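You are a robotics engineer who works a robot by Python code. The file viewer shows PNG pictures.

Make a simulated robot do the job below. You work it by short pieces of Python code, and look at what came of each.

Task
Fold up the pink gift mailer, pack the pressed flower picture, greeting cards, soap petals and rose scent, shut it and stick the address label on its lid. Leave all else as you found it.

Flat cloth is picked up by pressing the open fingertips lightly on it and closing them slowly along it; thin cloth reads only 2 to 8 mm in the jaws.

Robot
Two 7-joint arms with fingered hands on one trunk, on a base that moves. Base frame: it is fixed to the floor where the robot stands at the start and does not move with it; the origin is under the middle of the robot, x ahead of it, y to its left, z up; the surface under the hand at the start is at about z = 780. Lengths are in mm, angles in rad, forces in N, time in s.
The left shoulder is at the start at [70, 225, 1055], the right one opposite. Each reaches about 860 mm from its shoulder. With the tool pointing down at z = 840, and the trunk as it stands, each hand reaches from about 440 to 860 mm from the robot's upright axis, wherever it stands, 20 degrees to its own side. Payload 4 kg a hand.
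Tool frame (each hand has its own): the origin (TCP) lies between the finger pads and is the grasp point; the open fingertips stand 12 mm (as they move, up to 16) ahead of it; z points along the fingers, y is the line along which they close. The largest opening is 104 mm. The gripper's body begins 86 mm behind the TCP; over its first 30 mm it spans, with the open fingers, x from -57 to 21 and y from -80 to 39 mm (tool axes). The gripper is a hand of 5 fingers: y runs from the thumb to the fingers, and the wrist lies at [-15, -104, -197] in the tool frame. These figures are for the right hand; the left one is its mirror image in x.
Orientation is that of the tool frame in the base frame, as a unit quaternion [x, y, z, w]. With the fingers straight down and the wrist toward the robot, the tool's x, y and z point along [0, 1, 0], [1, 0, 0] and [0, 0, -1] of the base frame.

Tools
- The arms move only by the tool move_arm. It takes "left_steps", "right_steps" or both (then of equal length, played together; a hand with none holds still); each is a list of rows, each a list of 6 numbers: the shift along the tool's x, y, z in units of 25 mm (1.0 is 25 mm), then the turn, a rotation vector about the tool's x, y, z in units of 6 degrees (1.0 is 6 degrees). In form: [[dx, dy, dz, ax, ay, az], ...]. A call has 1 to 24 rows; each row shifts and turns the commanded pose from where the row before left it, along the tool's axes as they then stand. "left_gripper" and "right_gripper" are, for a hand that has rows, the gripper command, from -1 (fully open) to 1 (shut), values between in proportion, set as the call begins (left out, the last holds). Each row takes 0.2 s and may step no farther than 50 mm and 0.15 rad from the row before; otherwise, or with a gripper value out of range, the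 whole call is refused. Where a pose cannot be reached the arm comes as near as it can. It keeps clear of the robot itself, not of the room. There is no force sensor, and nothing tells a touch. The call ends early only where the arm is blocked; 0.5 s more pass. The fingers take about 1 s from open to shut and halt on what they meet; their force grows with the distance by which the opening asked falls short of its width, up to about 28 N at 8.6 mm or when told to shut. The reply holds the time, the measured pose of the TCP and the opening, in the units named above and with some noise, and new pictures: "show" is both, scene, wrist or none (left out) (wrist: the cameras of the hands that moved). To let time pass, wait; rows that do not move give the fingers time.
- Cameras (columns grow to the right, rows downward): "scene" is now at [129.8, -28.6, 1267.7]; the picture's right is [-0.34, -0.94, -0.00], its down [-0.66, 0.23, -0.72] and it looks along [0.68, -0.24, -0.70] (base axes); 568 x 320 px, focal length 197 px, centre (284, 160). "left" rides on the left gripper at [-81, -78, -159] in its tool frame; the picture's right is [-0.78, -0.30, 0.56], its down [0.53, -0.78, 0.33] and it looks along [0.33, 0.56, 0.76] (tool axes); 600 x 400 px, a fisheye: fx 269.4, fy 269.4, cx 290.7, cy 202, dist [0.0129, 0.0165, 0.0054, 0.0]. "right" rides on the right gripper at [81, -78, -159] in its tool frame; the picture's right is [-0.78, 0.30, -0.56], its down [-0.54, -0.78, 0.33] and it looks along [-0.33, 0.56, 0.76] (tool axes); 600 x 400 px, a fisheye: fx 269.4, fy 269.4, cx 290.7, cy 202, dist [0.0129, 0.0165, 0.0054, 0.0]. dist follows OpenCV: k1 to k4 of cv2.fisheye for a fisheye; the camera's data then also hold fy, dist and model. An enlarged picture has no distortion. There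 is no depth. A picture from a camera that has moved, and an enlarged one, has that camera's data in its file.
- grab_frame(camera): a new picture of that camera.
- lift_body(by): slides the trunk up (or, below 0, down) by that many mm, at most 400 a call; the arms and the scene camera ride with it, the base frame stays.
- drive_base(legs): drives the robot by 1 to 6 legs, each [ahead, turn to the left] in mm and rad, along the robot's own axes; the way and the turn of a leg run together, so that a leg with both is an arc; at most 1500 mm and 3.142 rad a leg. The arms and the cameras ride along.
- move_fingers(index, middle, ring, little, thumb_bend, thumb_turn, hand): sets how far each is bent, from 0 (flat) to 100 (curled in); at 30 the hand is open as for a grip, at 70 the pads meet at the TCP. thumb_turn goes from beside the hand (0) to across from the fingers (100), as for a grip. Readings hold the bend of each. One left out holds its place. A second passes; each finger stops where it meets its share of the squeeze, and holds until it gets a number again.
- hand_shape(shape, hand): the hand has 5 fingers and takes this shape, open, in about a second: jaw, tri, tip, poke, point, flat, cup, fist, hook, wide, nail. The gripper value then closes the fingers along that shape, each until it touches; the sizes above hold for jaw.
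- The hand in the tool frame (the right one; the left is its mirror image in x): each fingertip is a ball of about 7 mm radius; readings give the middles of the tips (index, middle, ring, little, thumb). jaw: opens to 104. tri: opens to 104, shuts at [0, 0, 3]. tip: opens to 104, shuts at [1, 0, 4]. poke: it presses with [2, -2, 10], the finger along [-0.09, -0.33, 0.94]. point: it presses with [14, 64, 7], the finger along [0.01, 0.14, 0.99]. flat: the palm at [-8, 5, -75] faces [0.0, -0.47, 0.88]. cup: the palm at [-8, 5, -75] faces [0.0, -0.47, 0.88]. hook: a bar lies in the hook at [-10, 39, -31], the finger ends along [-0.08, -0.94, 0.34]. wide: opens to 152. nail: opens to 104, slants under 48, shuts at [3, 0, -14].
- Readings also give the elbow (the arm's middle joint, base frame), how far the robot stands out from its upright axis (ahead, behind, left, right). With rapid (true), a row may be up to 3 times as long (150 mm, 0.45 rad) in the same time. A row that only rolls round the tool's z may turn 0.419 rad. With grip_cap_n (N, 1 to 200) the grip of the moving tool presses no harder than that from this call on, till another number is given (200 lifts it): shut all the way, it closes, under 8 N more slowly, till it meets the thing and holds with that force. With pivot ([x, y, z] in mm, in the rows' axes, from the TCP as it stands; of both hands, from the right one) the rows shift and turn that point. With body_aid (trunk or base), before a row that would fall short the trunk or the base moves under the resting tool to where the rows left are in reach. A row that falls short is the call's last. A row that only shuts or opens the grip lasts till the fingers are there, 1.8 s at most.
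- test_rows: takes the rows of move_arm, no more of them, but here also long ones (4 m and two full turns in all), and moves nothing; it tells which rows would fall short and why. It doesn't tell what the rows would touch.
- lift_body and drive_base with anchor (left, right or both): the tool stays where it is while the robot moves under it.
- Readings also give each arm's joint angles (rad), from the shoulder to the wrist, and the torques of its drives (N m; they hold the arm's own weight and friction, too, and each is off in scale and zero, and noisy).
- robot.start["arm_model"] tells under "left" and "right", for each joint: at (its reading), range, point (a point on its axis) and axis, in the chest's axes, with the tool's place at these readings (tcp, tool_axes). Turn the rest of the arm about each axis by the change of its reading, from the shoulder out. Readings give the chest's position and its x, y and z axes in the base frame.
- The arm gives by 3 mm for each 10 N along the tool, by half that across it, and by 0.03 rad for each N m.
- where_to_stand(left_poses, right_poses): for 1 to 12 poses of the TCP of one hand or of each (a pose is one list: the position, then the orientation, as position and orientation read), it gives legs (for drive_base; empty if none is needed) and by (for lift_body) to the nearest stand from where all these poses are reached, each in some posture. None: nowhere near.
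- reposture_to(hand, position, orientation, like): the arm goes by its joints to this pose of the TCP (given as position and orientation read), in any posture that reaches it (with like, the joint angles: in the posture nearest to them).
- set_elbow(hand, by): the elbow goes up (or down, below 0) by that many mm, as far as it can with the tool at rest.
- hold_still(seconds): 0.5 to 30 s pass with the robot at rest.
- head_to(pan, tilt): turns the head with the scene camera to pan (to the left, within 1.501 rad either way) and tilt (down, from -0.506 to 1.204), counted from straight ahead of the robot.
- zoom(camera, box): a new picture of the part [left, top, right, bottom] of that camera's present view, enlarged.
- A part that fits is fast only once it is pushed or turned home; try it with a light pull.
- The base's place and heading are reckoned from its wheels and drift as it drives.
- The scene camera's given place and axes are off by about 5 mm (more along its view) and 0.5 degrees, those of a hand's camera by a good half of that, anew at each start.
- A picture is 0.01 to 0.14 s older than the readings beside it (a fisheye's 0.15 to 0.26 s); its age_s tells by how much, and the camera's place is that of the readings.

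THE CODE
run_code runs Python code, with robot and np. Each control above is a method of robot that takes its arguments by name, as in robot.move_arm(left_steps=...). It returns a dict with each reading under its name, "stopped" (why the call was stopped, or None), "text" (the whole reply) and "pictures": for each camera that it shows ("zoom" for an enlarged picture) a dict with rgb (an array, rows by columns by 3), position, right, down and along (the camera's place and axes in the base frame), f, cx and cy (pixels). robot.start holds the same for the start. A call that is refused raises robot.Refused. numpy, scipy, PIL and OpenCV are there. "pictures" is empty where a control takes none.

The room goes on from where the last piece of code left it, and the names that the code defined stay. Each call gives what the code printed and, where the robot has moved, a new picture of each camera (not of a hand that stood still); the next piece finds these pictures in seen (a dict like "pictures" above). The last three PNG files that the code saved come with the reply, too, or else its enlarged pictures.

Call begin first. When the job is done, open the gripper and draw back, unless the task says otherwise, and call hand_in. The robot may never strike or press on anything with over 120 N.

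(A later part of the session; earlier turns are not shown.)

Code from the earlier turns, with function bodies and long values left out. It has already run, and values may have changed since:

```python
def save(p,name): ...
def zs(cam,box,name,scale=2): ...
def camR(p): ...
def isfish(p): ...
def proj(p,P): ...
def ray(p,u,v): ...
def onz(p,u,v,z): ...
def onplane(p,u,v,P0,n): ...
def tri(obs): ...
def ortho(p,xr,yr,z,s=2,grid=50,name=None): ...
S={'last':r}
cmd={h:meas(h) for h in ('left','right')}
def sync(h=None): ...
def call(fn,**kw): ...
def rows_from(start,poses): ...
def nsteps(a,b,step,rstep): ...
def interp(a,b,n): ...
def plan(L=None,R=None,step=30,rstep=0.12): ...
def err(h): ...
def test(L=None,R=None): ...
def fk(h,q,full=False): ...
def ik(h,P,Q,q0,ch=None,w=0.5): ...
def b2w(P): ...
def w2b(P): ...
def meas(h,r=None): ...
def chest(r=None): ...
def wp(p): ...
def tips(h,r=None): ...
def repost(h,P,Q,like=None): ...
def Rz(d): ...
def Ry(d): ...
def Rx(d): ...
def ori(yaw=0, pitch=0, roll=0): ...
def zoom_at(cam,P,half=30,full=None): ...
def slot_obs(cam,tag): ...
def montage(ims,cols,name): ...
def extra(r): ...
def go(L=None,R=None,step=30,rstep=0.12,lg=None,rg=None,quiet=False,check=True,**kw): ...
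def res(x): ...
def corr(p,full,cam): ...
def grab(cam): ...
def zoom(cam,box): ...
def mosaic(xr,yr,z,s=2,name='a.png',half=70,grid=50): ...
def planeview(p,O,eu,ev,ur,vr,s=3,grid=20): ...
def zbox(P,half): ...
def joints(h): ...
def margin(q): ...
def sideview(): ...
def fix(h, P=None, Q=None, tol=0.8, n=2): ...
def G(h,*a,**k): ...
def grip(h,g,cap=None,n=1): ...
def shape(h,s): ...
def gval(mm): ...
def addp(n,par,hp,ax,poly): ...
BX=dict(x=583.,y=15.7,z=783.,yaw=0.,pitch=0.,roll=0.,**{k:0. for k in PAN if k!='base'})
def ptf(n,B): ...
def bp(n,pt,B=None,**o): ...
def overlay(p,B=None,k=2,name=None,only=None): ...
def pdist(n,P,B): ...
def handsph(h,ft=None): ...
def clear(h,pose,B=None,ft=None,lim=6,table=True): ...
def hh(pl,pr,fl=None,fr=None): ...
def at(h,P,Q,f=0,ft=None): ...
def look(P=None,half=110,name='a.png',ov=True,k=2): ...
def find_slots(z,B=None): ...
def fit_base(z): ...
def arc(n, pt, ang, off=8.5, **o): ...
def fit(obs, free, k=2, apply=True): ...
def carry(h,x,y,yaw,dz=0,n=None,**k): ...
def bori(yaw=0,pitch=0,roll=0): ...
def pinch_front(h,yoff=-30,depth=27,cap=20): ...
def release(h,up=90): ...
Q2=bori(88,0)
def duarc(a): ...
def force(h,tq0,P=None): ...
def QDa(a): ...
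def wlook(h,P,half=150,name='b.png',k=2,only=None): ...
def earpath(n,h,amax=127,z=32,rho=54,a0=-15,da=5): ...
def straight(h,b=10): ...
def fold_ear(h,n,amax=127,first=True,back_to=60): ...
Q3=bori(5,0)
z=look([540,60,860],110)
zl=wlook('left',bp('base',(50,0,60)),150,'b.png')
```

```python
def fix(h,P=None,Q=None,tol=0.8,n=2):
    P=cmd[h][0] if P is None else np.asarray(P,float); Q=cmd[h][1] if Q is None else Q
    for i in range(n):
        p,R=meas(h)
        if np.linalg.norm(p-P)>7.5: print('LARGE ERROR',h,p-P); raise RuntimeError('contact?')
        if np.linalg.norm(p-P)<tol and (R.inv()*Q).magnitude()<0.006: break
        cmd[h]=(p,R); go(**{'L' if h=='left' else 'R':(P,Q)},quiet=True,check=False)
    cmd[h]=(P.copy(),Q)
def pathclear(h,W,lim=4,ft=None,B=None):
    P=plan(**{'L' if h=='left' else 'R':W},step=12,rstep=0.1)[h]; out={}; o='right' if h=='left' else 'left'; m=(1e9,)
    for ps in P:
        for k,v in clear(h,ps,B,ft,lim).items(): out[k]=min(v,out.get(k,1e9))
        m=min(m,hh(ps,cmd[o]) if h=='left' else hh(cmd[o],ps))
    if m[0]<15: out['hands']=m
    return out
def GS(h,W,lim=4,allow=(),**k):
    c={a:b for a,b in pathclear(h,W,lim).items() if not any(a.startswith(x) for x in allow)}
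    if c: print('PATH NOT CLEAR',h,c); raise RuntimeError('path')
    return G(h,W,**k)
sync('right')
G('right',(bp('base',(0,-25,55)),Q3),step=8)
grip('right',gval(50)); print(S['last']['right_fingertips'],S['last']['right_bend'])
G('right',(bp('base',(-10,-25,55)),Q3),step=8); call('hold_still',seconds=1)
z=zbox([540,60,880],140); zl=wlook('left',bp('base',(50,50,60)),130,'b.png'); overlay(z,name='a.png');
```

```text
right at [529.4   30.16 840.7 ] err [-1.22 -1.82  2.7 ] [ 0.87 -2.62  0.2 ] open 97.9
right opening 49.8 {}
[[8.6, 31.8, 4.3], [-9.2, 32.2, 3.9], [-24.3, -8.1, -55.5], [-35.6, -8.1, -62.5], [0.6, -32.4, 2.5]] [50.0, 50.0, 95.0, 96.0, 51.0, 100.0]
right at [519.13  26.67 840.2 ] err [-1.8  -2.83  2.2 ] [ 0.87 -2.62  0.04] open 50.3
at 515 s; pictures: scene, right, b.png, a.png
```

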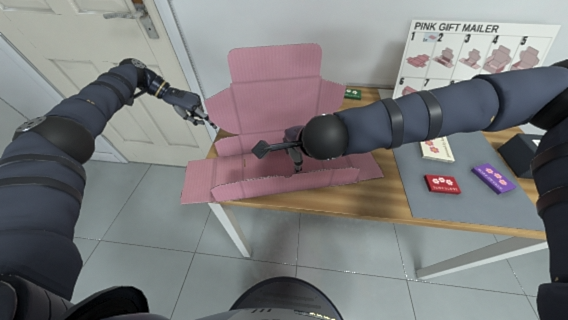

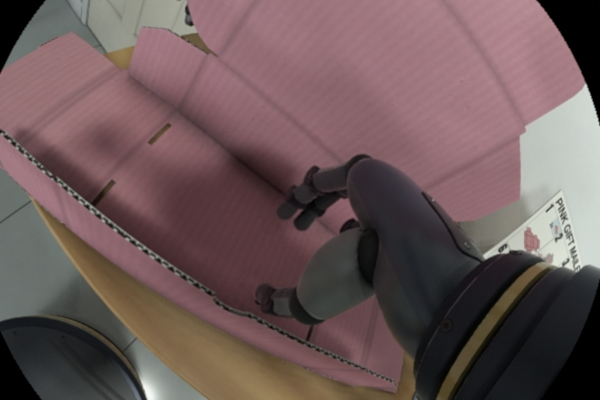

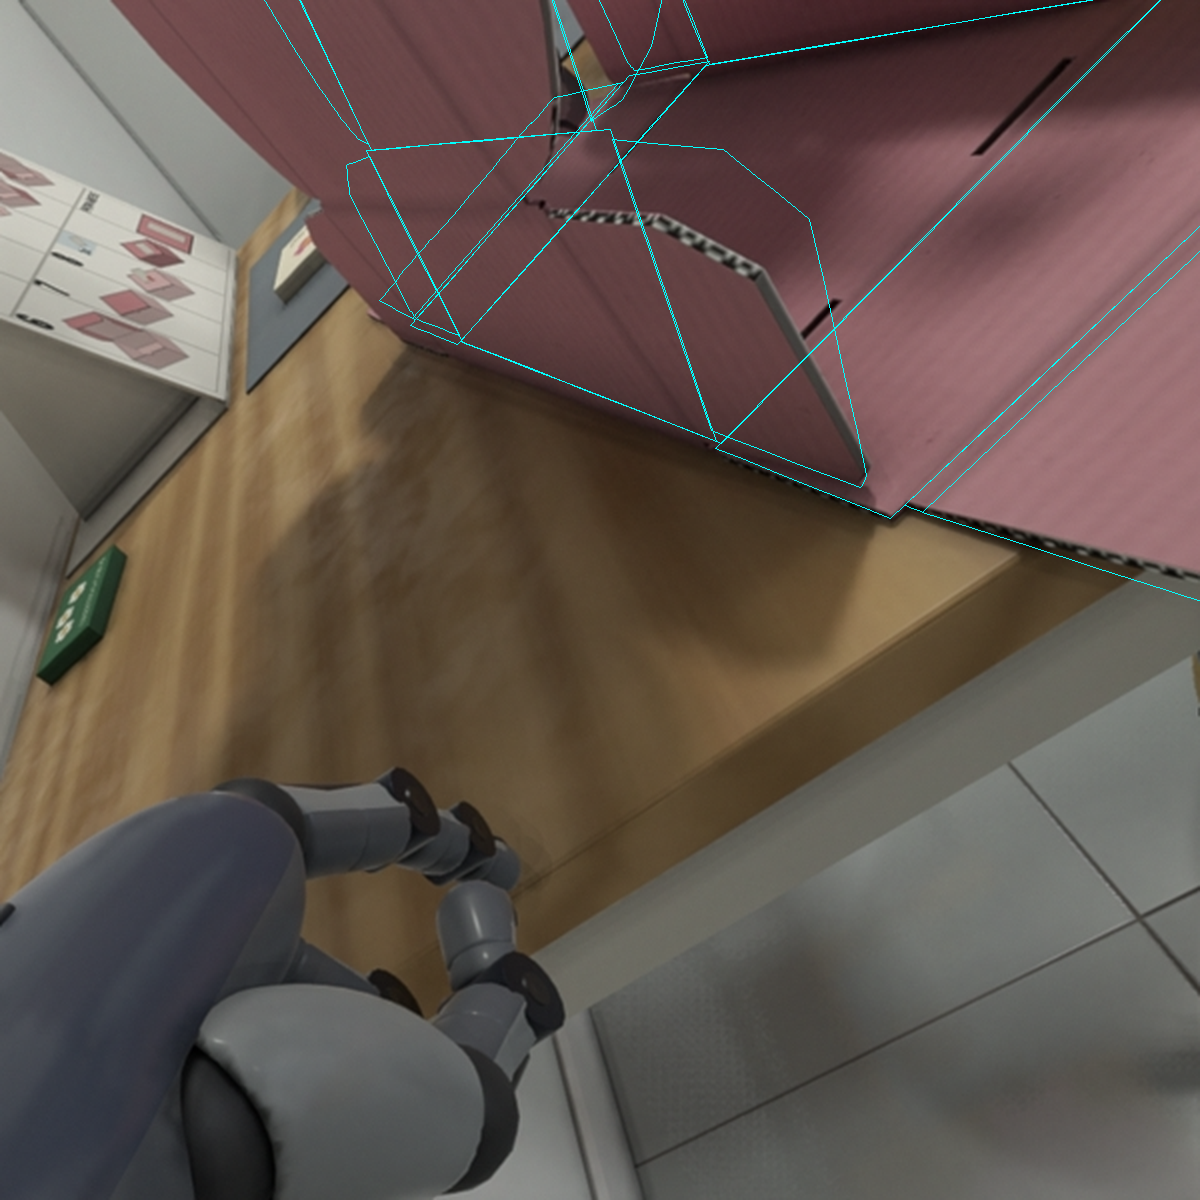

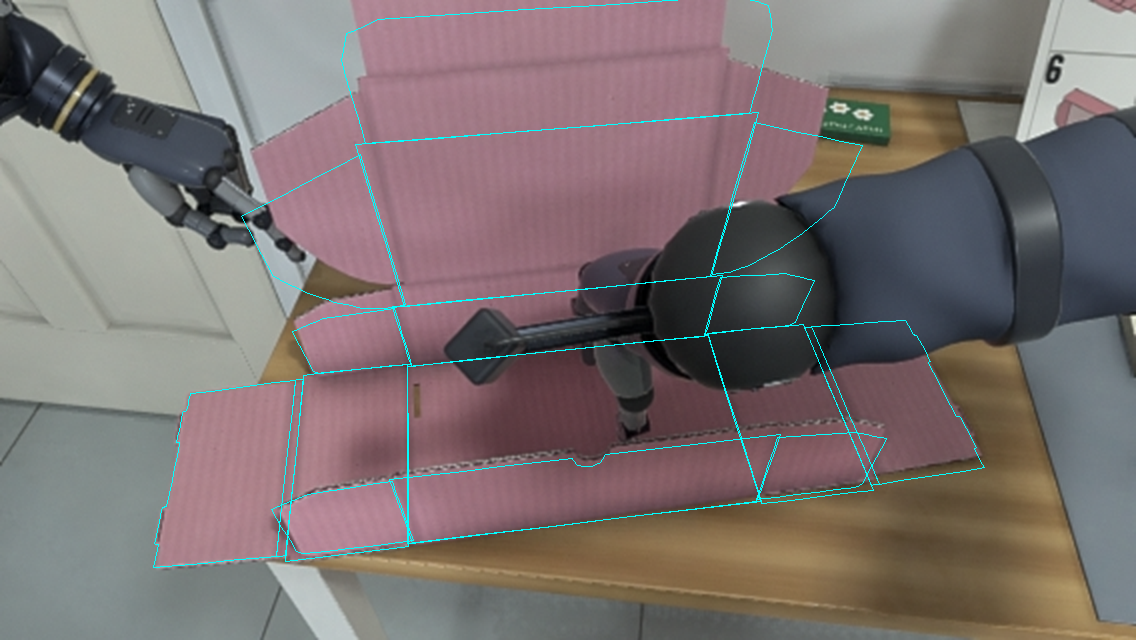

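```python
fit([(zl,'back',(154,115.5),(544,203)),(z,'lid',(304,107.5),(357,78)),(z,'lid',(304,-107.5),(727,47)),(z,'duL',(274,176),(250,151))],['back','lid','duL'])
G('right',(bp('base',(-10,-25,130)),Q3),step=15); sync('right')
Q2=bori(88,0)
G('right',[(bp('base',(-40,-100,150)),bori(40)),(bp('base',(-12,-230,110)),Q2)],g=gval(68)); fix('right')
z=zbox([540,60,880],140); fit_base(z)
fit([(z,'front',(-155,115.5,-0.75),(390,473)),(z,'front',(-155,-115.5,-0.75),(776,427))],['front'])
overlay(z,name='a.png')
hold2=(bp('base',(-12,-229,10.7)),Q2)
GS('right',(hold2[0]+[0,0,8],Q2),step=15); fix('right'); tq0=np.array(S['last']['right_joint torques'])
G('right',(hold2[0]-[0,0,10],Q2),step=4); print(force('right',tq0))
QD=bori(-90,35)
def duarc(a):
    el=np.interp(a,[80,110,135],[0,10,14]); du=np.interp(a,[80,110],[12,22])
    return bp('duL',(222,148,-8.5),back=a,lid=el,duL=du),dict(BX,back=a,lid=el,duL=du)
for a in (70,80,100,120,135,140):
    P,B=duarc(a); ps=at('left',P,QD)
    print(a,ik('left',*ps,joints('left'))[1].round(1),clear('left',ps,B,lim=10))
```

```text
{'back': 83.4, 'lid': 1.2, 'duL': 16.2} res [-0. -0.  2. -2.  3.  2.  1. -0.]
right at [515.43  26.88 916.3 ] err [-5.51 -2.62  3.3 ] [ 0.87 -2.62  0.04] open 50.3
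right at [ 571.26 -169.3   894.2 ] err [1.29 0.26 1.2 ] [ 0.07  0.14 -0.05] open 69.9
base [529.02  55.86  15.59] 2 slots, res 0.4
{'front': 90.8} res [ 6.  1.  5. -3.]
right at [ 578.58 -168.77  801.2 ] err [-0.42 -0.83 -0.5 ] [-0.22 -0.43  0.07] open 69.9
right at [ 579.84 -165.47  794.7 ] err [ 0.84  2.47 11.  ] [ 0.4  -0.11 -0.05] open 69.3
[  0.68   2.13 -17.89]
70 0.0 {'duL:th': 8.8, 'duL:f0': -6.1}
80 0.0 {'duL:th': 9.0, 'duL:f0': -1.1}
100 0.0 {'duL:f0': -0.5}
120 0.0 {'duL:f0': -0.5}
135 0.0 {'duL:f0': -0.5}
140 0.0 {'duL:f0': -0.5}
at 525 s; pictures: scene, right, a.png
```

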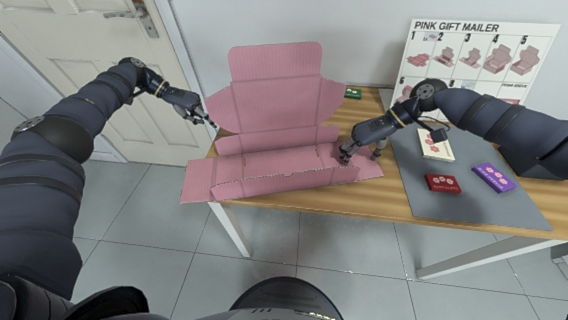

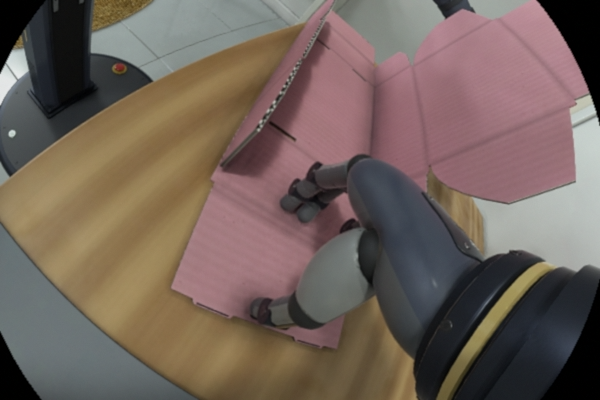

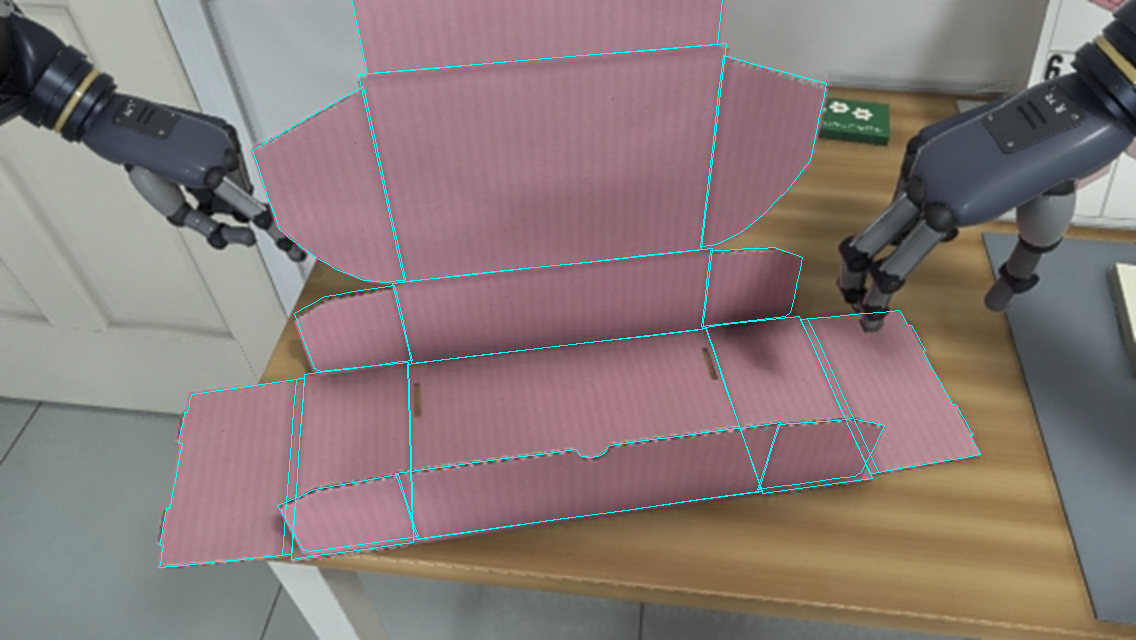

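```python
P0=duarc(66)[0]
GS('left',[at('left',P0+Rz(BX['yaw']).apply([0,60,0]),QD),at('left',P0,QD)],step=20); fix('left')
def push_back(amax):
    G('left',[at('left',duarc(a)[0],QD) for a in np.linspace(68,amax,22)],quiet=True); call('hold_still',seconds=0.5); print(S['last']['left_fingertips'][0])
    G('left',[at('left',duarc(a)[0],QD) for a in np.linspace(amax,68,16)],quiet=True); call('hold_still',seconds=1.5)
push_back(131)
BX.update(back=89,lid=1,duL=17)
z=zbox([540,60,880],140); fit_base(z); overlay(z,name='a.png'); zl=wlook('left',bp('back',(154,115)),130,'b.png')
```

```text
left at [620.03 287.58 878.7 ] err [ 1.39 -0.74 -1.27] [-0.43  0.07 -0.01] open 95.8
[-14.4, 62.8, 0.0]
slots found [((40.4, -111.85), array([597.99, -41.32]))]
at 539 s; pictures: scene, left, a.png, b.png
```

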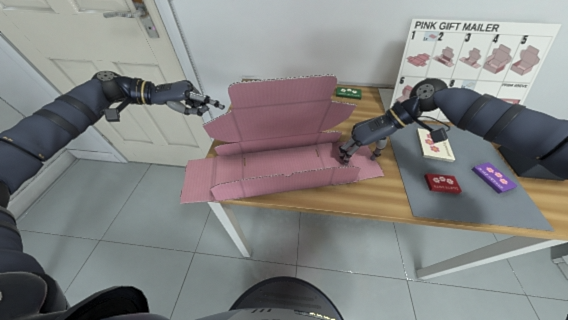

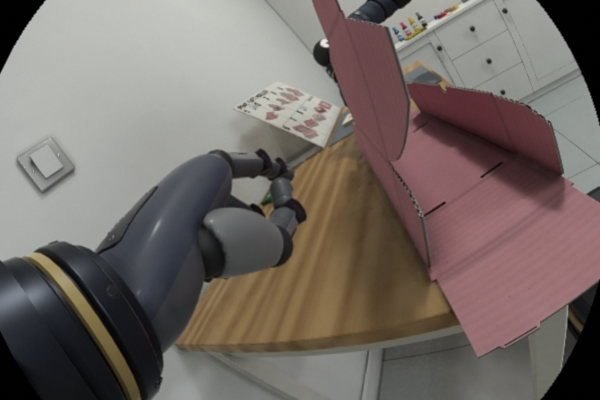

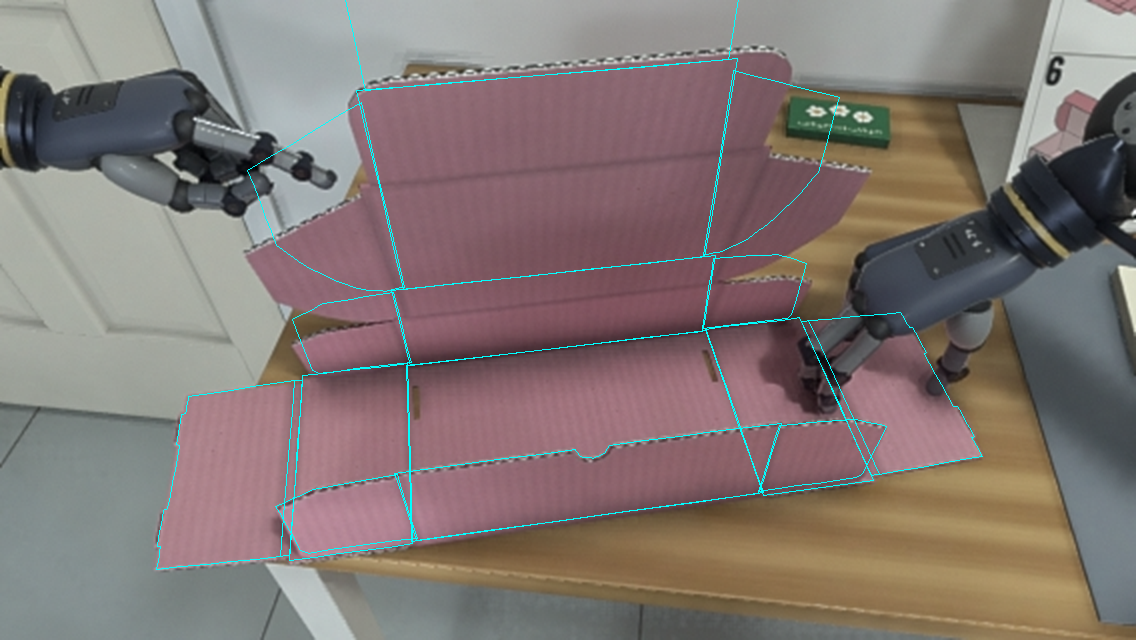

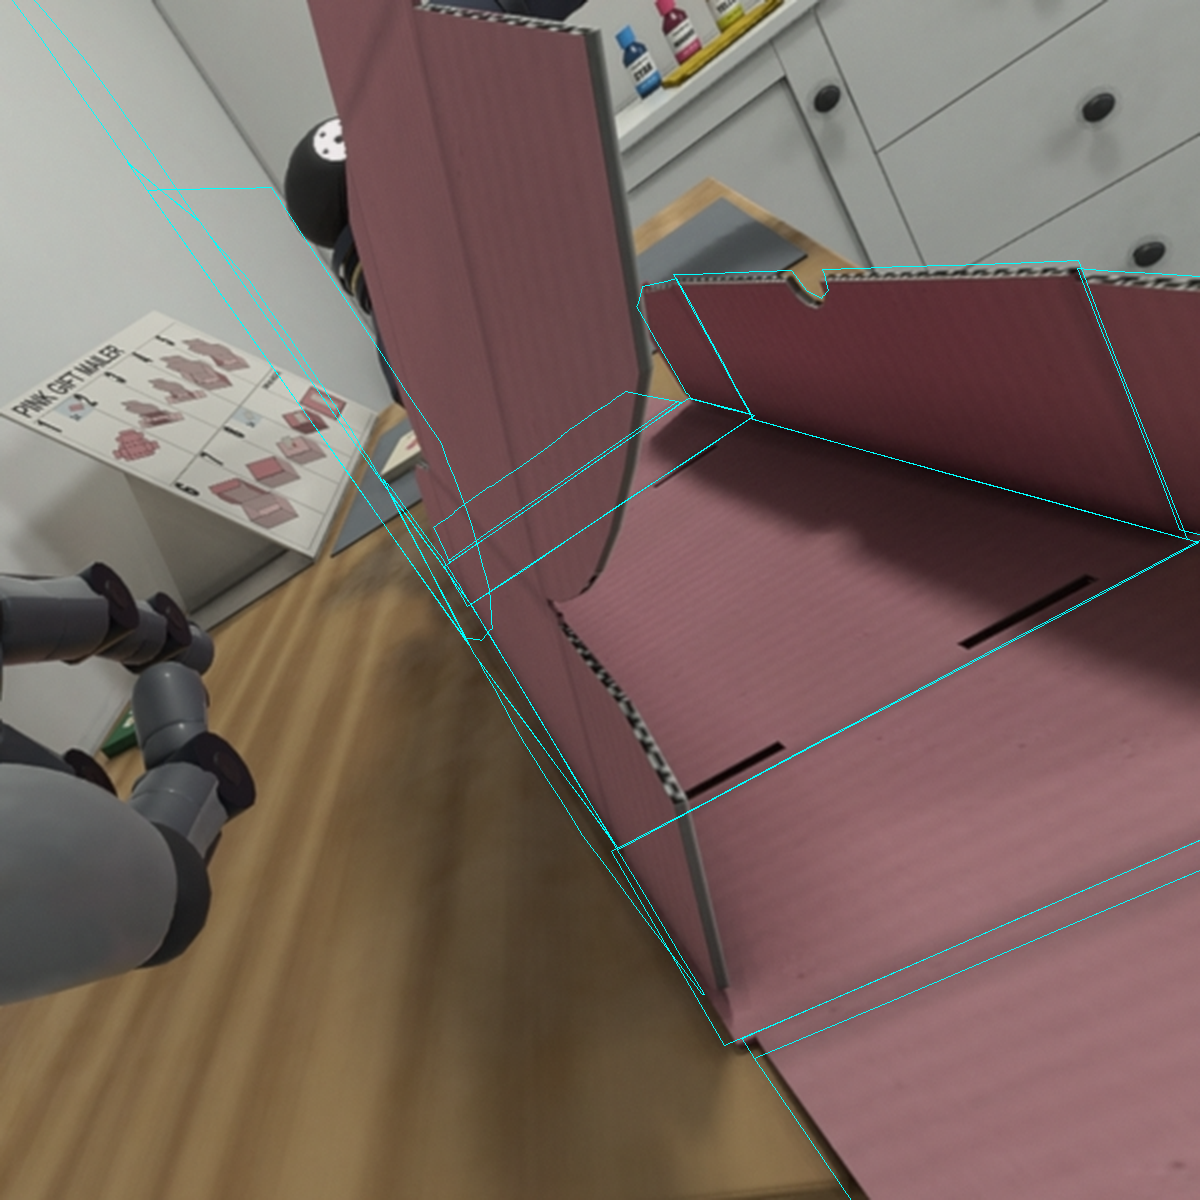

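```python
fit([(zl,'back',(154,115.5),(556,600)),(z,'lid',(304,107.5),(360,186)),(z,'lid',(304,-107.5),(768,146)),(z,'duL',(274,176),(246,251)),(zl,'duL',(274,176),(592,33))],['back','lid','duL'])
G('right',(cmd['right'][0]+[0,0,125],Q2),step=15)
Q3=bori(5,0)
GS('right',[(bp('base',(-100,-150,125)),bori(45)),(bp('base',(-90,-20,115)),Q3)],g=gval(46)); fix('right')
for x in (10,15,20,25): print(x,clear('right',(bp('base',(x,-20,10.7)),Q3),dict(BX,back=87,lid=1),lim=12))
GS('right',[(bp('base',(-28,-20,105)),Q3),(bp('base',(-25,-20,40)),Q3),(bp('base',(-12,-20,18)),Q3)],allow=('lid','back'),step=12); fix('right')
print(pathclear('right',(bp('base',(-12,-20,18)),Q3),lim=20))
z=look([540,60,880],140)
```

```text
{'back': 106.4, 'lid': 2.1, 'duL': 8.8} res [  1.  14.  -1.   1.   3.   2.  -4.  -1.  -7. -17.]
right at [ 578.29 -167.15  909.9 ] err [-0.71  0.79  1.2 ] [0.29 0.22 0.07] open 70.8
right at [448.29  15.85 900.8 ] err [0.59 3.44 2.8 ] [ 0.23 -0.34  0.07] open 45.3
10 {'base:th': 0.3, 'base:f0': -0.2, 'base:f1': -0.1, 'back:f1': 8.0, 'table:f0': 1.3}
15 {'base:th': 0.3, 'base:f0': -0.2, 'base:f1': -0.1, 'back:f0': 9.9, 'back:f1': 3.0, 'table:f0': 1.3}
20 {'base:th': 0.3, 'base:f0': -0.2, 'base:f1': -0.1, 'back:f0': 4.9, 'back:f1': -2.0, 'lid:f1': 9.7, 'table:f0': 1.3}
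25 {'base:th': 0.3, 'base:f0': -0.2, 'base:f1': -0.1, 'back:f0': -0.1, 'back:f1': -7.0, 'lid:f0': 10.7, 'lid:f1': 4.8, 'table:f0': 1.3}
PATH NOT CLEAR right {'front:th': -2.5}
Traceback (most recent call last):
  File "code62", line 7, in <module>
    GS('right',[(bp('base',(-28,-20,105)),Q3),(bp('base',(-25,-20,40)),Q3),(bp('base',(-12,-20,18)),Q3)],allow=('lid','back'),step=12); fix('right')
    ~~^^^^^^^^^^^^^^^^^^^^^^^^^^^^^^^^^^^^^^^^^^^^^^^^^^^^^^^^^^^^^^^^^^^^^^^^^^^^^^^^^^^^^^^^^^^^^^^^^^^^^^^^^^^^^^^^^^^^^^^^^^^^^^^^
  File "code59", line 19, in GS
    if c: print('PATH NOT CLEAR',h,c); raise RuntimeError('path')
                                       ^^^^^^^^^^^^^^^^^^^^^^^^^^
RuntimeError: path
at 545 s; pictures: scene, right
```

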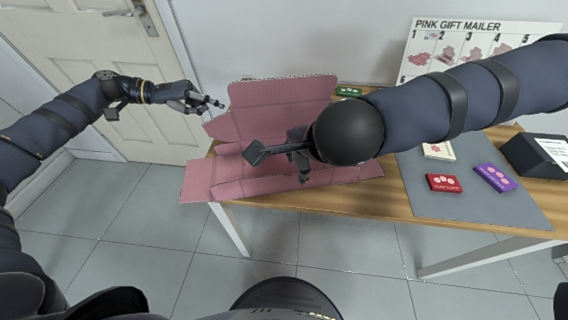

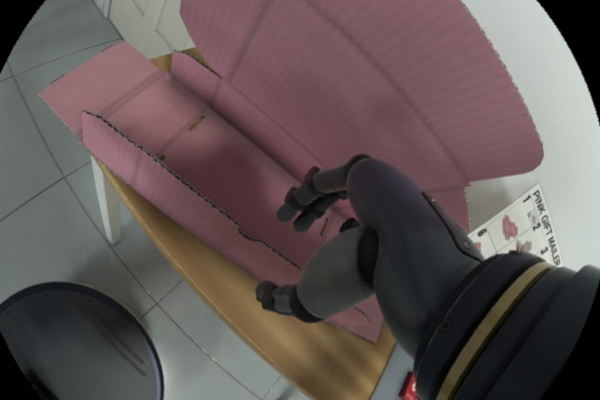

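```python
GS('right',[(bp('base',(-16,-20,105)),Q3),(bp('base',(-14,-20,60)),Q3),(bp('base',(-8,-20,18)),Q3)],allow=('lid','back'),step=12); fix('right')
tq0=np.array(S['last']['right_joint torques'])
G('right',(bp('base',(0,-20,9)),Q3),step=4)
G('right',(bp('base',(14,-20,9)),Q3),step=3); print(force('right',tq0))
BX.update(back=91)
z=look([540,60,880],140); zl=wlook('left',bp('back',(154,115)),130,'b.png')
```

```text
right at [525.91  32.33 799.4 ] err [-0.77 -2.12 -1.6 ] [-0.17  0.19  0.15] open 45.3
right at [533.48  38.44 794.5 ] err [-0.91  1.85  2.5 ] [-0.19 -0.17  0.15] open 47.9
right at [545.87  43.32 795.5 ] err [-2.01  2.96  3.5 ] [-0.15 -0.06  0.15] open 46.3
[ 1.77  1.11 -5.46]
at 552 s; pictures: scene, right, a.png, b.png
```

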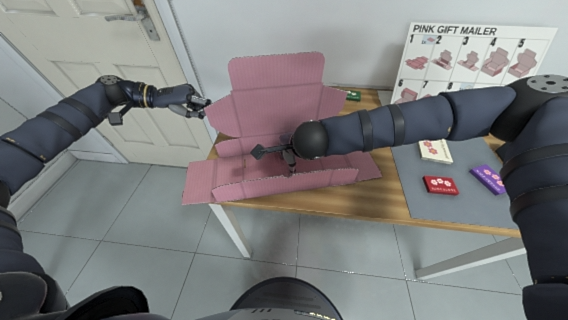

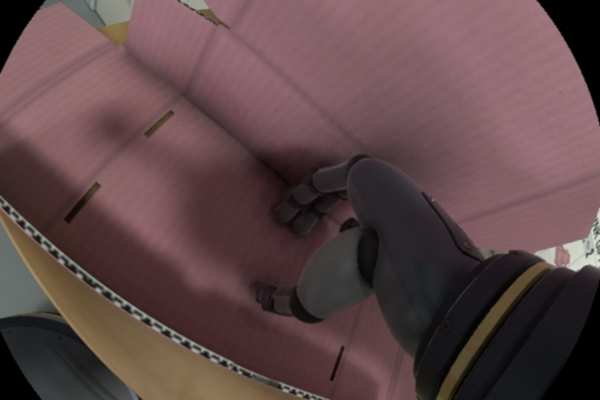

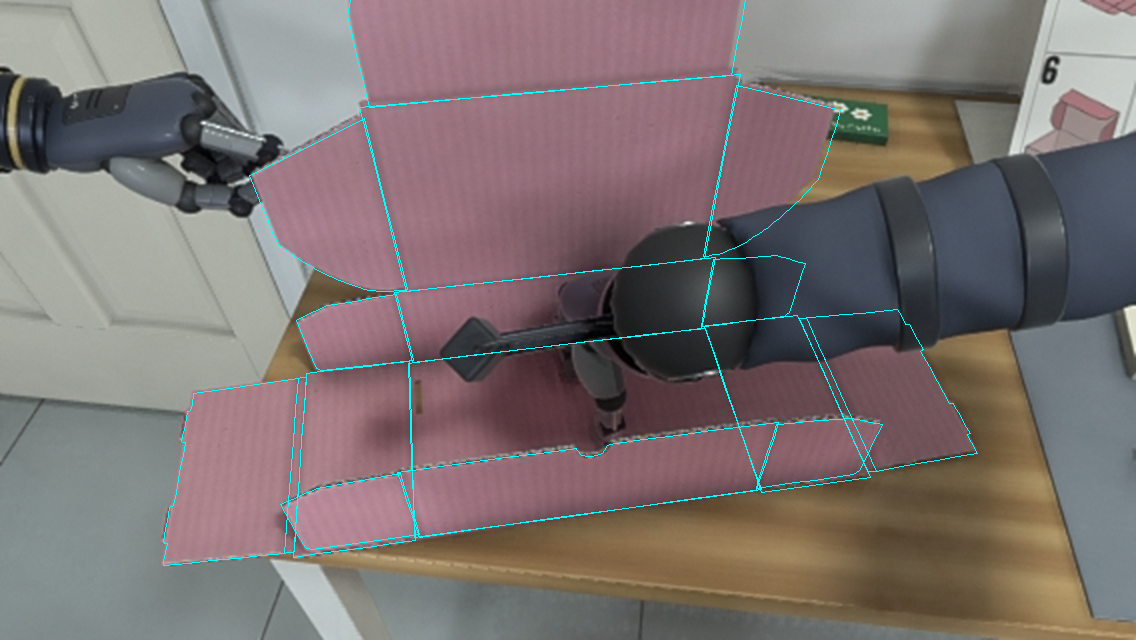

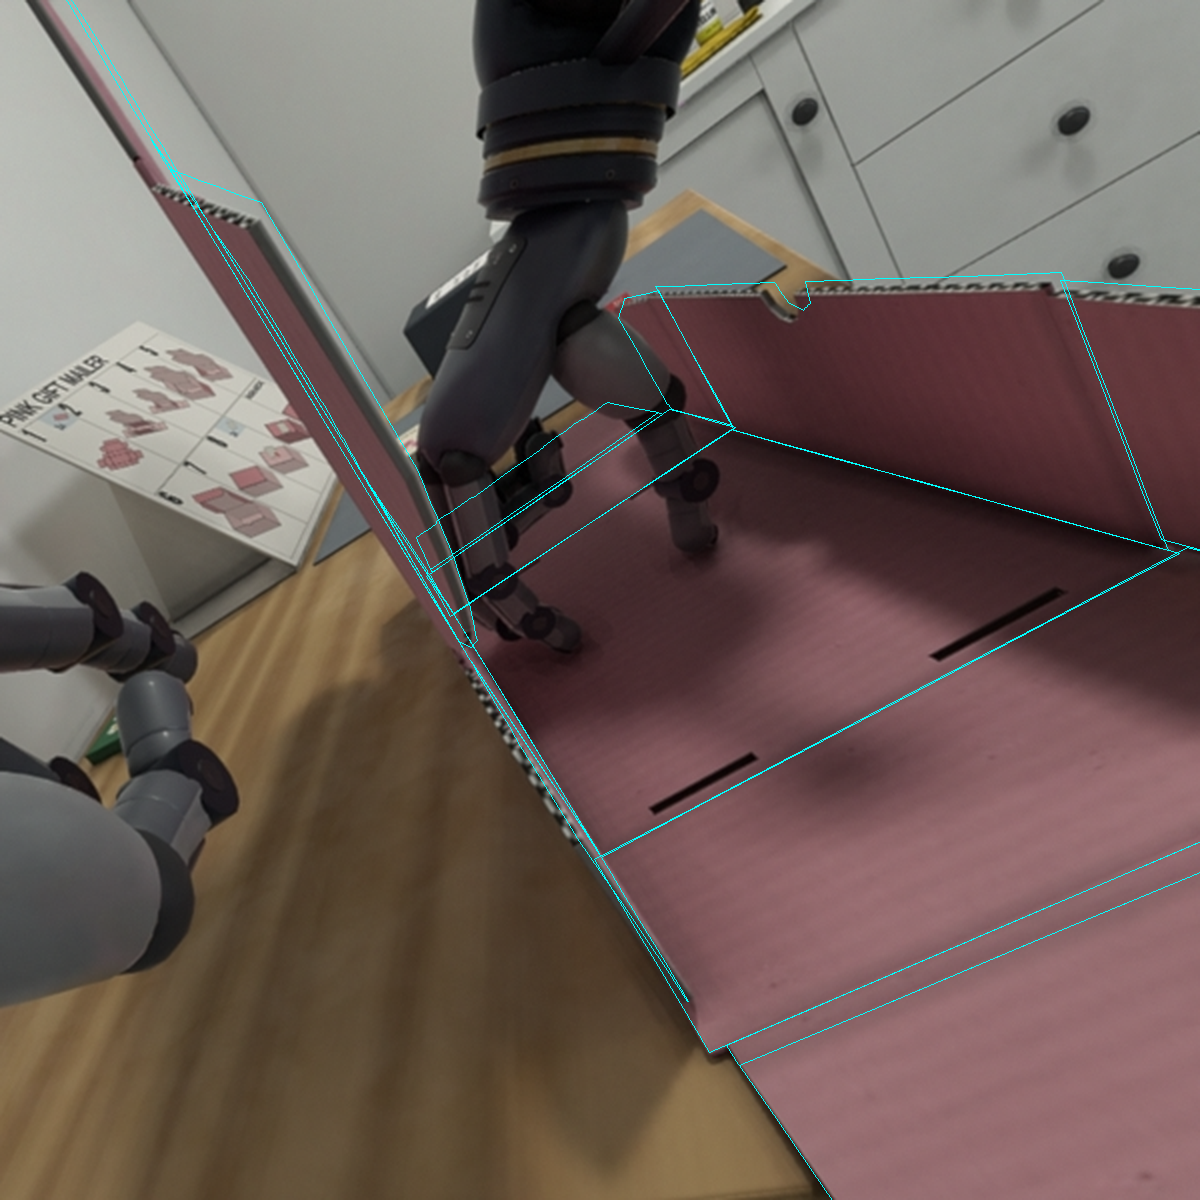

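```python
G('right',(bp('base',(15,-20,5)),Q3),step=3); print(force('right',tq0))
BX.update(back=89.5,lid=1.5,duL=10)
def earpath(n,h,amax=127,z=24,rho=56,a0=-15,da=5,pitch=33):
    s_=1 if n[-1]=='L' else -1; f_=-1 if n[0]=='f' else 1; out=[]
    for a in np.linspace(a0,amax,int(abs(amax-a0)/da)+1):
        yaw=np.interp(a,[0,127],[-45,-85]) if n[0]=='f' else np.interp(a,[0,60,127],[-93,-88,-68])
        P=bp(n,(f_*(76+z),s_*(114.5+rho),-8.5),**{n:a}); out.append((a,at(h,P,bori(s_*yaw,pitch))))
    return out
Pb=earpath('beL','left',a0=-18)
for a,ps in Pb[::3]:
    B=dict(BX,beL=max(a,0)); print(round(a),ik('left',*ps,joints('left'))[1].round(1),clear('left',ps,B,lim=8),hh(ps,cmd['right']))
st=Pb[0][1]; out=Rz(BX['yaw']).apply([0,45,0])
GS('left',[(cmd['left'][0]+out,st[1]),(st[0]+out,st[1]),st],step=20); fix('left')
G('left',[p for a,p in Pb if a<=62],quiet=True); BX['beL']=60; print(S['last']['left_fingertips'][0])
z=look(bp('base',(0,70,40)),85); zl=wlook('left',bp('base',(50,140,30)),110,'b.png')
```

```text
right at [547.81  42.65 794.8 ] err [-1.03  2.02  6.8 ] [-0.18 -0.42 -0.01] open 47.0
[  2.74   2.97 -10.54]
-18 0.0 {} (161, 'f0', 'f0')
-3 0.0 {'beL:f0': 2.4} (163, 'f0', 'f0')
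12 0.0 {'beL:f0': -0.5} (163, 'f0', 'f0')
27 0.0 {'beL:f0': -0.5} (159, 'f0', 'f0')
42 0.0 {'beL:f0': -0.5} (153, 'f0', 'f0')
57 0.0 {'beL:f0': -0.5} (145, 'f0', 'f0')
72 0.0 {'beL:f0': -0.5} (135, 'f0', 'f0')
87 0.0 {'beL:f0': -0.5} (123, 'f0', 'f0')
102 0.0 {'beL:f0': -0.5} (109, 'f0', 'f0')
117 0.0 {'beL:f0': -0.5} (94, 'f0', 'f0')
left at [582.94 295.33 774.9 ] err [-2.13 -1.43  2.33] [0.3  0.12 0.21] open 0.0
[-14.4, 62.8, 0.0]
at 562 s; pictures: scene, left, a.png, b.png
```

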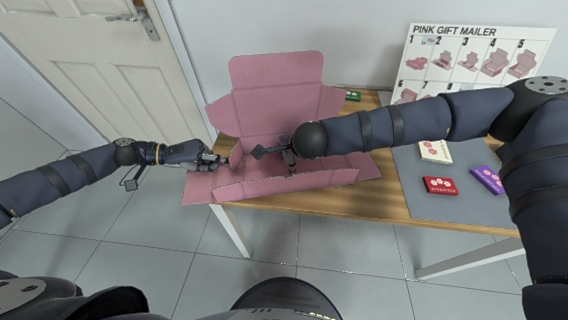

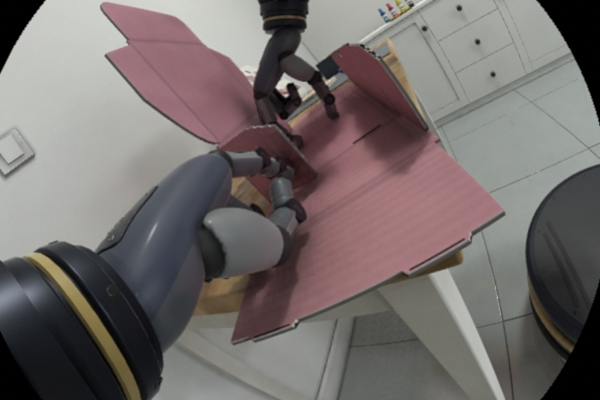

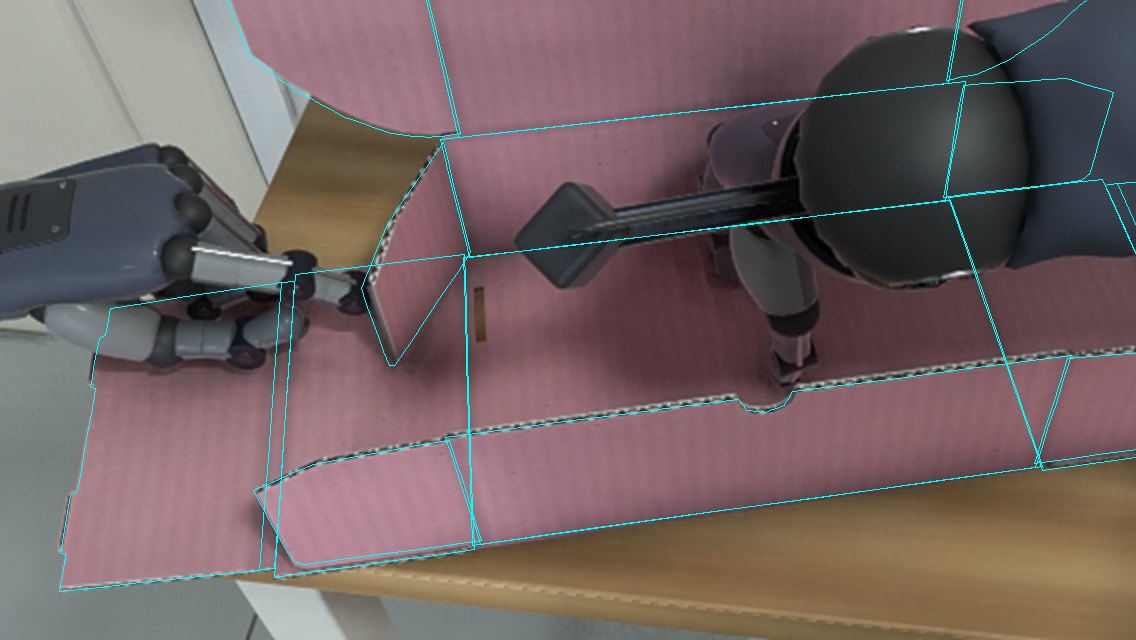

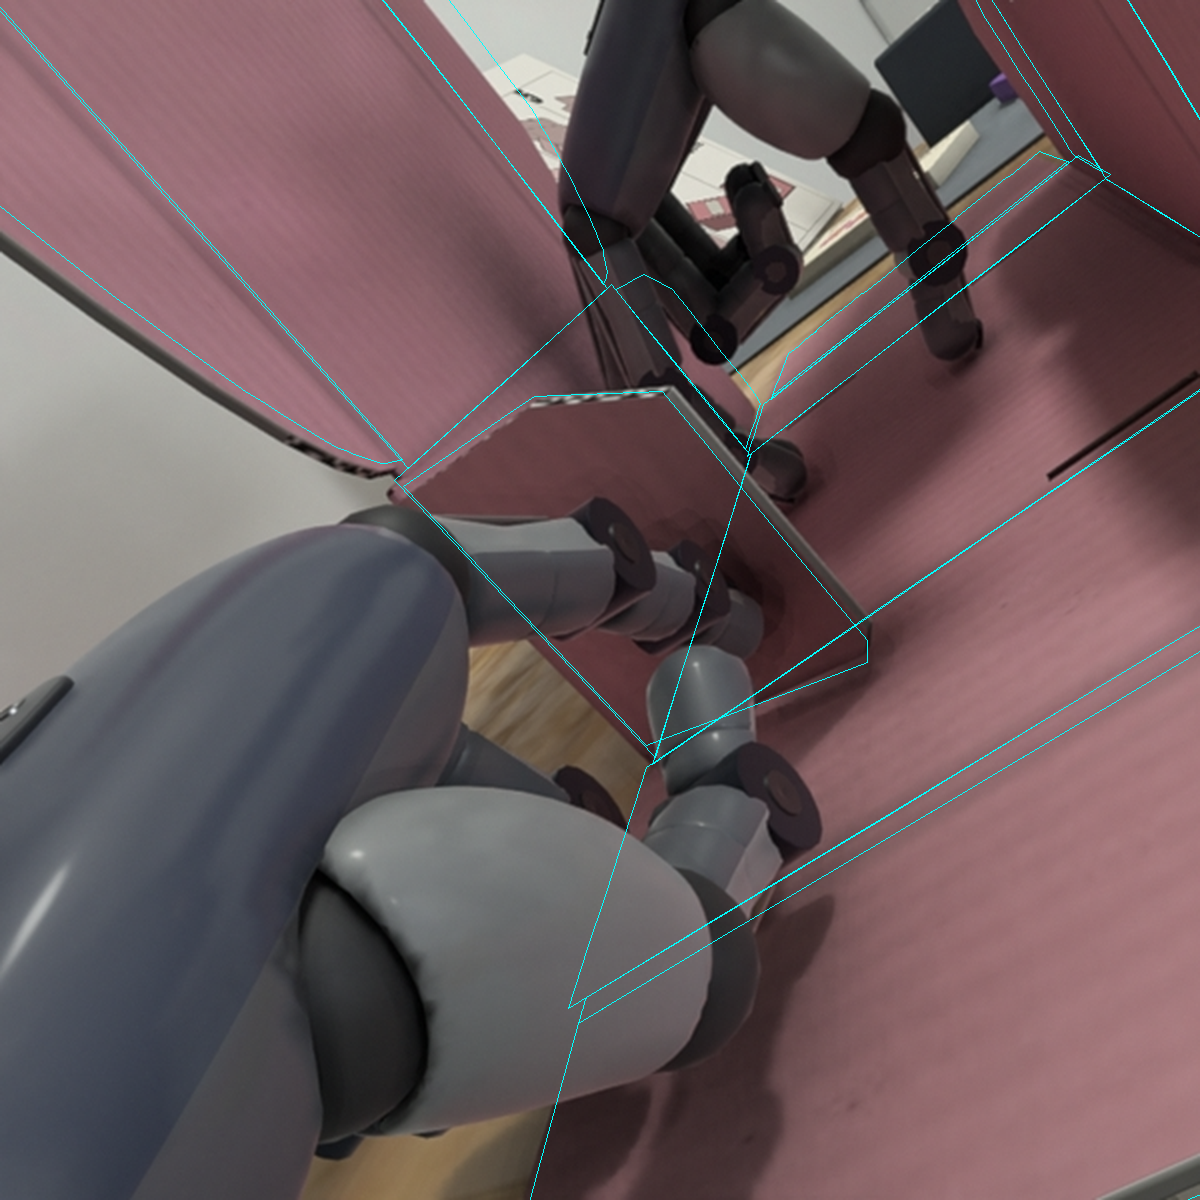

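```python
def ear_more(h,n,amax,a0=62,back_to=55):
    P=earpath(n,h,amax,a0=a0); G(h,[p for a,p in P],quiet=True); call('hold_still',seconds=0.5)
    P=earpath(n,h,back_to,a0=amax,da=8); G(h,[p for a,p in P],quiet=True); call('hold_still',seconds=1)
ear_more('left','beL',122)
BX['beL']=82
z=look(bp('base',(0,70,40)),70)
```

```text
at 569 s; pictures: scene, left, a.png
```

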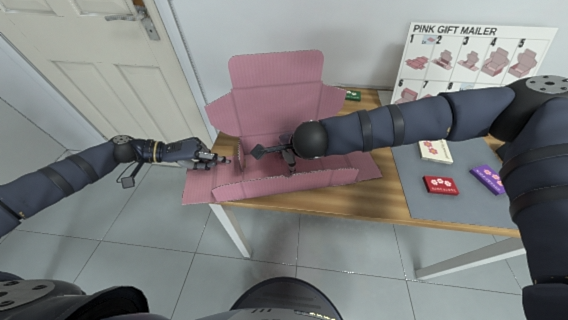

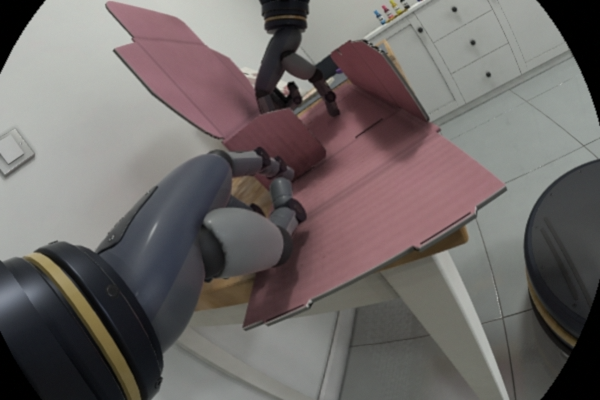

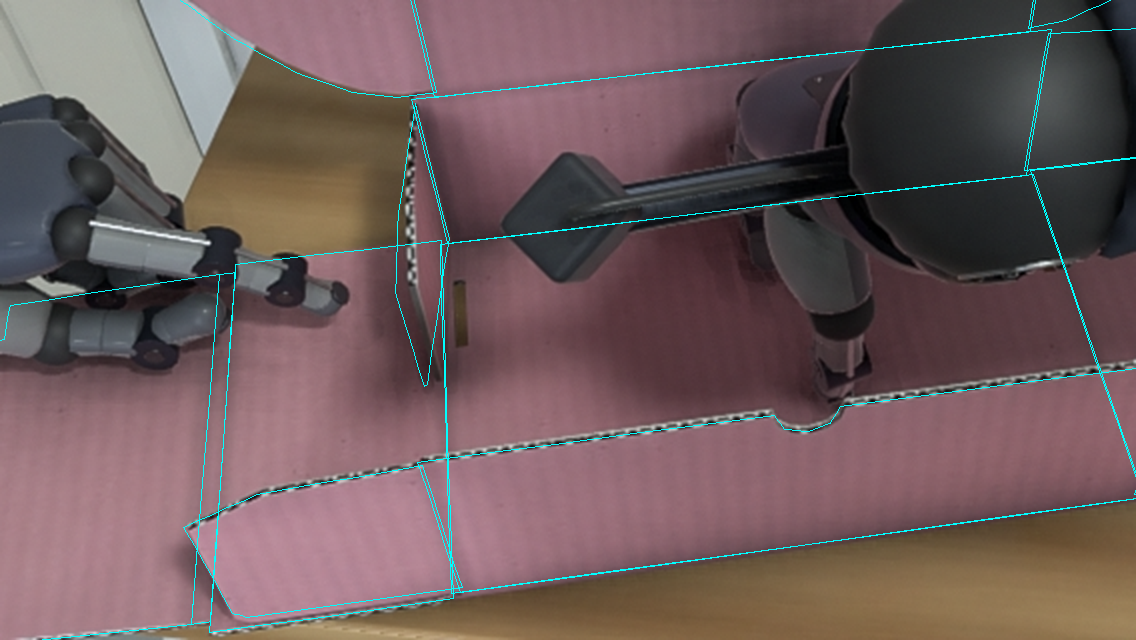

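```python
BX.update(beL=86.5,front=91.5)
def earpath(n,h,amax=127,z=None,rho=56,a0=-15,da=5,pitch=None):
    s_=1 if n[-1]=='L' else -1; f_=-1 if n[0]=='f' else 1; out=[]
    z=z or (15 if n[0]=='f' else 24); pitch=pitch or (24 if n[0]=='f' else 33)
    for a in np.linspace(a0,amax,int(abs(amax-a0)/da)+1):
        yaw=np.interp(a,[0,127],[-50,-88]) if n[0]=='f' else np.interp(a,[0,60,127],[-93,-88,-68])
        P=bp(n,(f_*(76+z),s_*(114.5+rho),-8.5),**{n:a}); out.append((a,at(h,P,bori(s_*yaw,pitch))))
    return out
Pf=earpath('feL','left',a0=-18)
for a,ps in Pf[::3]:
    B=dict(BX,feL=max(a,0)); print(round(a),ik('left',*ps,joints('left'))[1].round(1),clear('left',ps,B,lim=8),hh(ps,cmd['right']))
st=Pf[0][1]; RB=Rz(BX['yaw'])
GS('left',[(cmd['left'][0]+RB.apply([0,75,25]),cmd['left'][1]),(st[0]+RB.apply([-10,75,25]),st[1]),st],step=20); fix('left')
G('left',[p for a,p in Pf if a<=62],quiet=True); BX['feL']=60; print(S['last']['left_fingertips'][0])
z=look(bp('base',(0,70,40)),85)
```

```text
-18 21.7 {} (133, 'f0', 'cam')
-3 14.7 {'feL:f0': 2.4} (135, 'f0', 'cam')
12 0.4 {'feL:f0': -0.5, 'outL:f0': 7.4} (135, 'f0', 'cam')
27 0.0 {'feL:f0': -0.5, 'outL:f0': 7.0} (134, 'f0', 'cam')
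42 0.0 {'feL:f0': -0.5, 'outL:f0': 6.7} (132, 'f0', 'cam')
57 0.0 {'feL:f0': -0.5, 'outL:f0': 6.4, 'table:f0': 7.9} (128, 'f0', 'cam')
72 0.0 {'feL:f0': -0.5, 'outL:f0': 6.2, 'table:f0': 7.7} (124, 'f0', 'cam')
87 0.0 {'base:f0': 7.9, 'feL:f0': -0.5, 'outL:f0': 6.0, 'table:f0': 7.5} (118, 'f0', 'cam')
102 0.0 {'base:f0': 6.0, 'feL:f0': -0.5, 'outL:f0': 7.6, 'table:f0': 7.5} (112, 'f0', 'cam')
117 0.0 {'base:f0': 6.1, 'feL:f0': -0.5, 'table:f0': 7.6} (103, 'f0', 'th')
chunk 0 of 18 left hand would fall short: row 14, 15, 16, 17, 18 (row 14: joint 4 at its end (1 is at the shoulder); short by 6.0 mm and 0.017 rad; the last pose is in reach with the trunk moved by 50.0 mm; with body_aid the robot looks for a place from which the rows are in reach)
left fingertips at the last pose, as now bent (base frame): [[634.0, 436.0, 797.0], [608.0, 522.0, 822.0], [620.0, 533.0, 824.0], [629.0, 541.0, 829.0], [610.0, 468.0, 809.0]]
Traceback (most recent call last):
  File "code66", line 14, in <module>
    GS('left',[(cmd['left'][0]+RB.apply([0,75,25]),cmd['left'][1]),(st[0]+RB.apply([-10,75,25]),st[1]),st],step=20); fix('left')
    ~~^^^^^^^^^^^^^^^^^^^^^^^^^^^^^^^^^^^^^^^^^^^^^^^^^^^^^^^^^^^^^^^^^^^^^^^^^^^^^^^^^^^^^^^^^^^^^^^^^^^^^^^^^^^^^
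  File "code59", line 20, in GS
    return G(h,W,**k)
  File "code19", line 13, in G
    return go(**{'L' if h=='left' else 'R':a[0]},**k)
  File "code12", line 12, in go
    print('chunk',i,'of',n,t[:900]); raise RuntimeError('out of reach')
                                     ^^^^^^^^^^^^^^^^^^^^^^^^^^^^^^^^^^
RuntimeError: out of reach
at 569 s; pictures: scene
```

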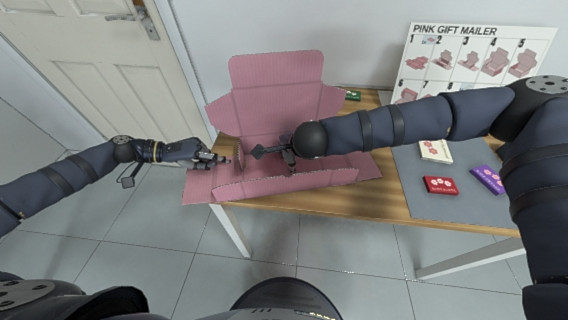

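```python
def earpath(n,h,amax=127,z=None,rho=56,a0=-15,da=5,pitch=None):
    s_=1 if n[-1]=='L' else -1; f_=-1 if n[0]=='f' else 1; out=[]
    z=z or (15 if n[0]=='f' else 24); pitch=pitch or (24 if n[0]=='f' else 33)
    for a in np.linspace(a0,amax,int(abs(amax-a0)/da)+1):
        yaw=np.interp(a,[0,127],[-74,-90]) if n[0]=='f' else np.interp(a,[0,60,127],[-93,-88,-68])
        P=bp(n,(f_*(76+z),s_*(114.5+rho),-8.5),**{n:a}); out.append((a,at(h,P,bori(s_*yaw,pitch))))
    return out
Pf=earpath('feL','left',a0=-18)
for a,ps in Pf[::3]:
    B=dict(BX,feL=max(a,0)); print(round(a),ik('left',*ps,joints('left'))[1].round(1),clear('left',ps,B,lim=8),hh(ps,cmd['right']))
st=Pf[0][1]
GS('left',[(cmd['left'][0]+RB.apply([0,65,25]),cmd['left'][1]),(st[0]+RB.apply([0,55,25]),st[1]),st],step=20); fix('left')
G('left',[p for a,p in Pf if a<=62],quiet=True); BX['feL']=60; print(S['last']['left_fingertips'][0])
z=look(bp('base',(0,70,40)),85)
```

```text
-18 0.0 {} (134, 'f0', 'cam')
-3 0.0 {'feL:f0': 2.4} (137, 'f0', 'cam')
12 0.0 {'feL:f0': -0.5, 'outL:f0': 7.4} (137, 'f0', 'cam')
27 0.0 {'feL:f0': -0.5, 'outL:f0': 7.0} (136, 'f0', 'cam')
42 0.0 {'feL:f0': -0.5, 'outL:f0': 6.7} (134, 'f0', 'cam')
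57 0.0 {'feL:f0': -0.5, 'outL:f0': 6.4, 'table:f0': 7.9} (130, 'f0', 'cam')
72 0.0 {'feL:f0': -0.5, 'outL:f0': 6.2, 'table:f0': 7.7} (125, 'f0', 'cam')
87 0.0 {'base:f0': 7.9, 'feL:f0': -0.5, 'outL:f0': 6.0, 'table:f0': 7.5} (119, 'f0', 'cam')
102 0.0 {'base:f0': 6.0, 'feL:f0': -0.5, 'outL:f0': 7.6, 'table:f0': 7.5} (113, 'f0', 'cam')
117 0.0 {'base:f0': 6.1, 'feL:f0': -0.5, 'table:f0': 7.6} (103, 'f0', 'th')
left at [370.55 243.43 773.  ] err [ 0.48 -0.54  0.89] [-0.03 -0.07 -0.02] open 96.0
[-13.1, 61.0, -0.3]
at 579 s; pictures: scene, left, a.png
```

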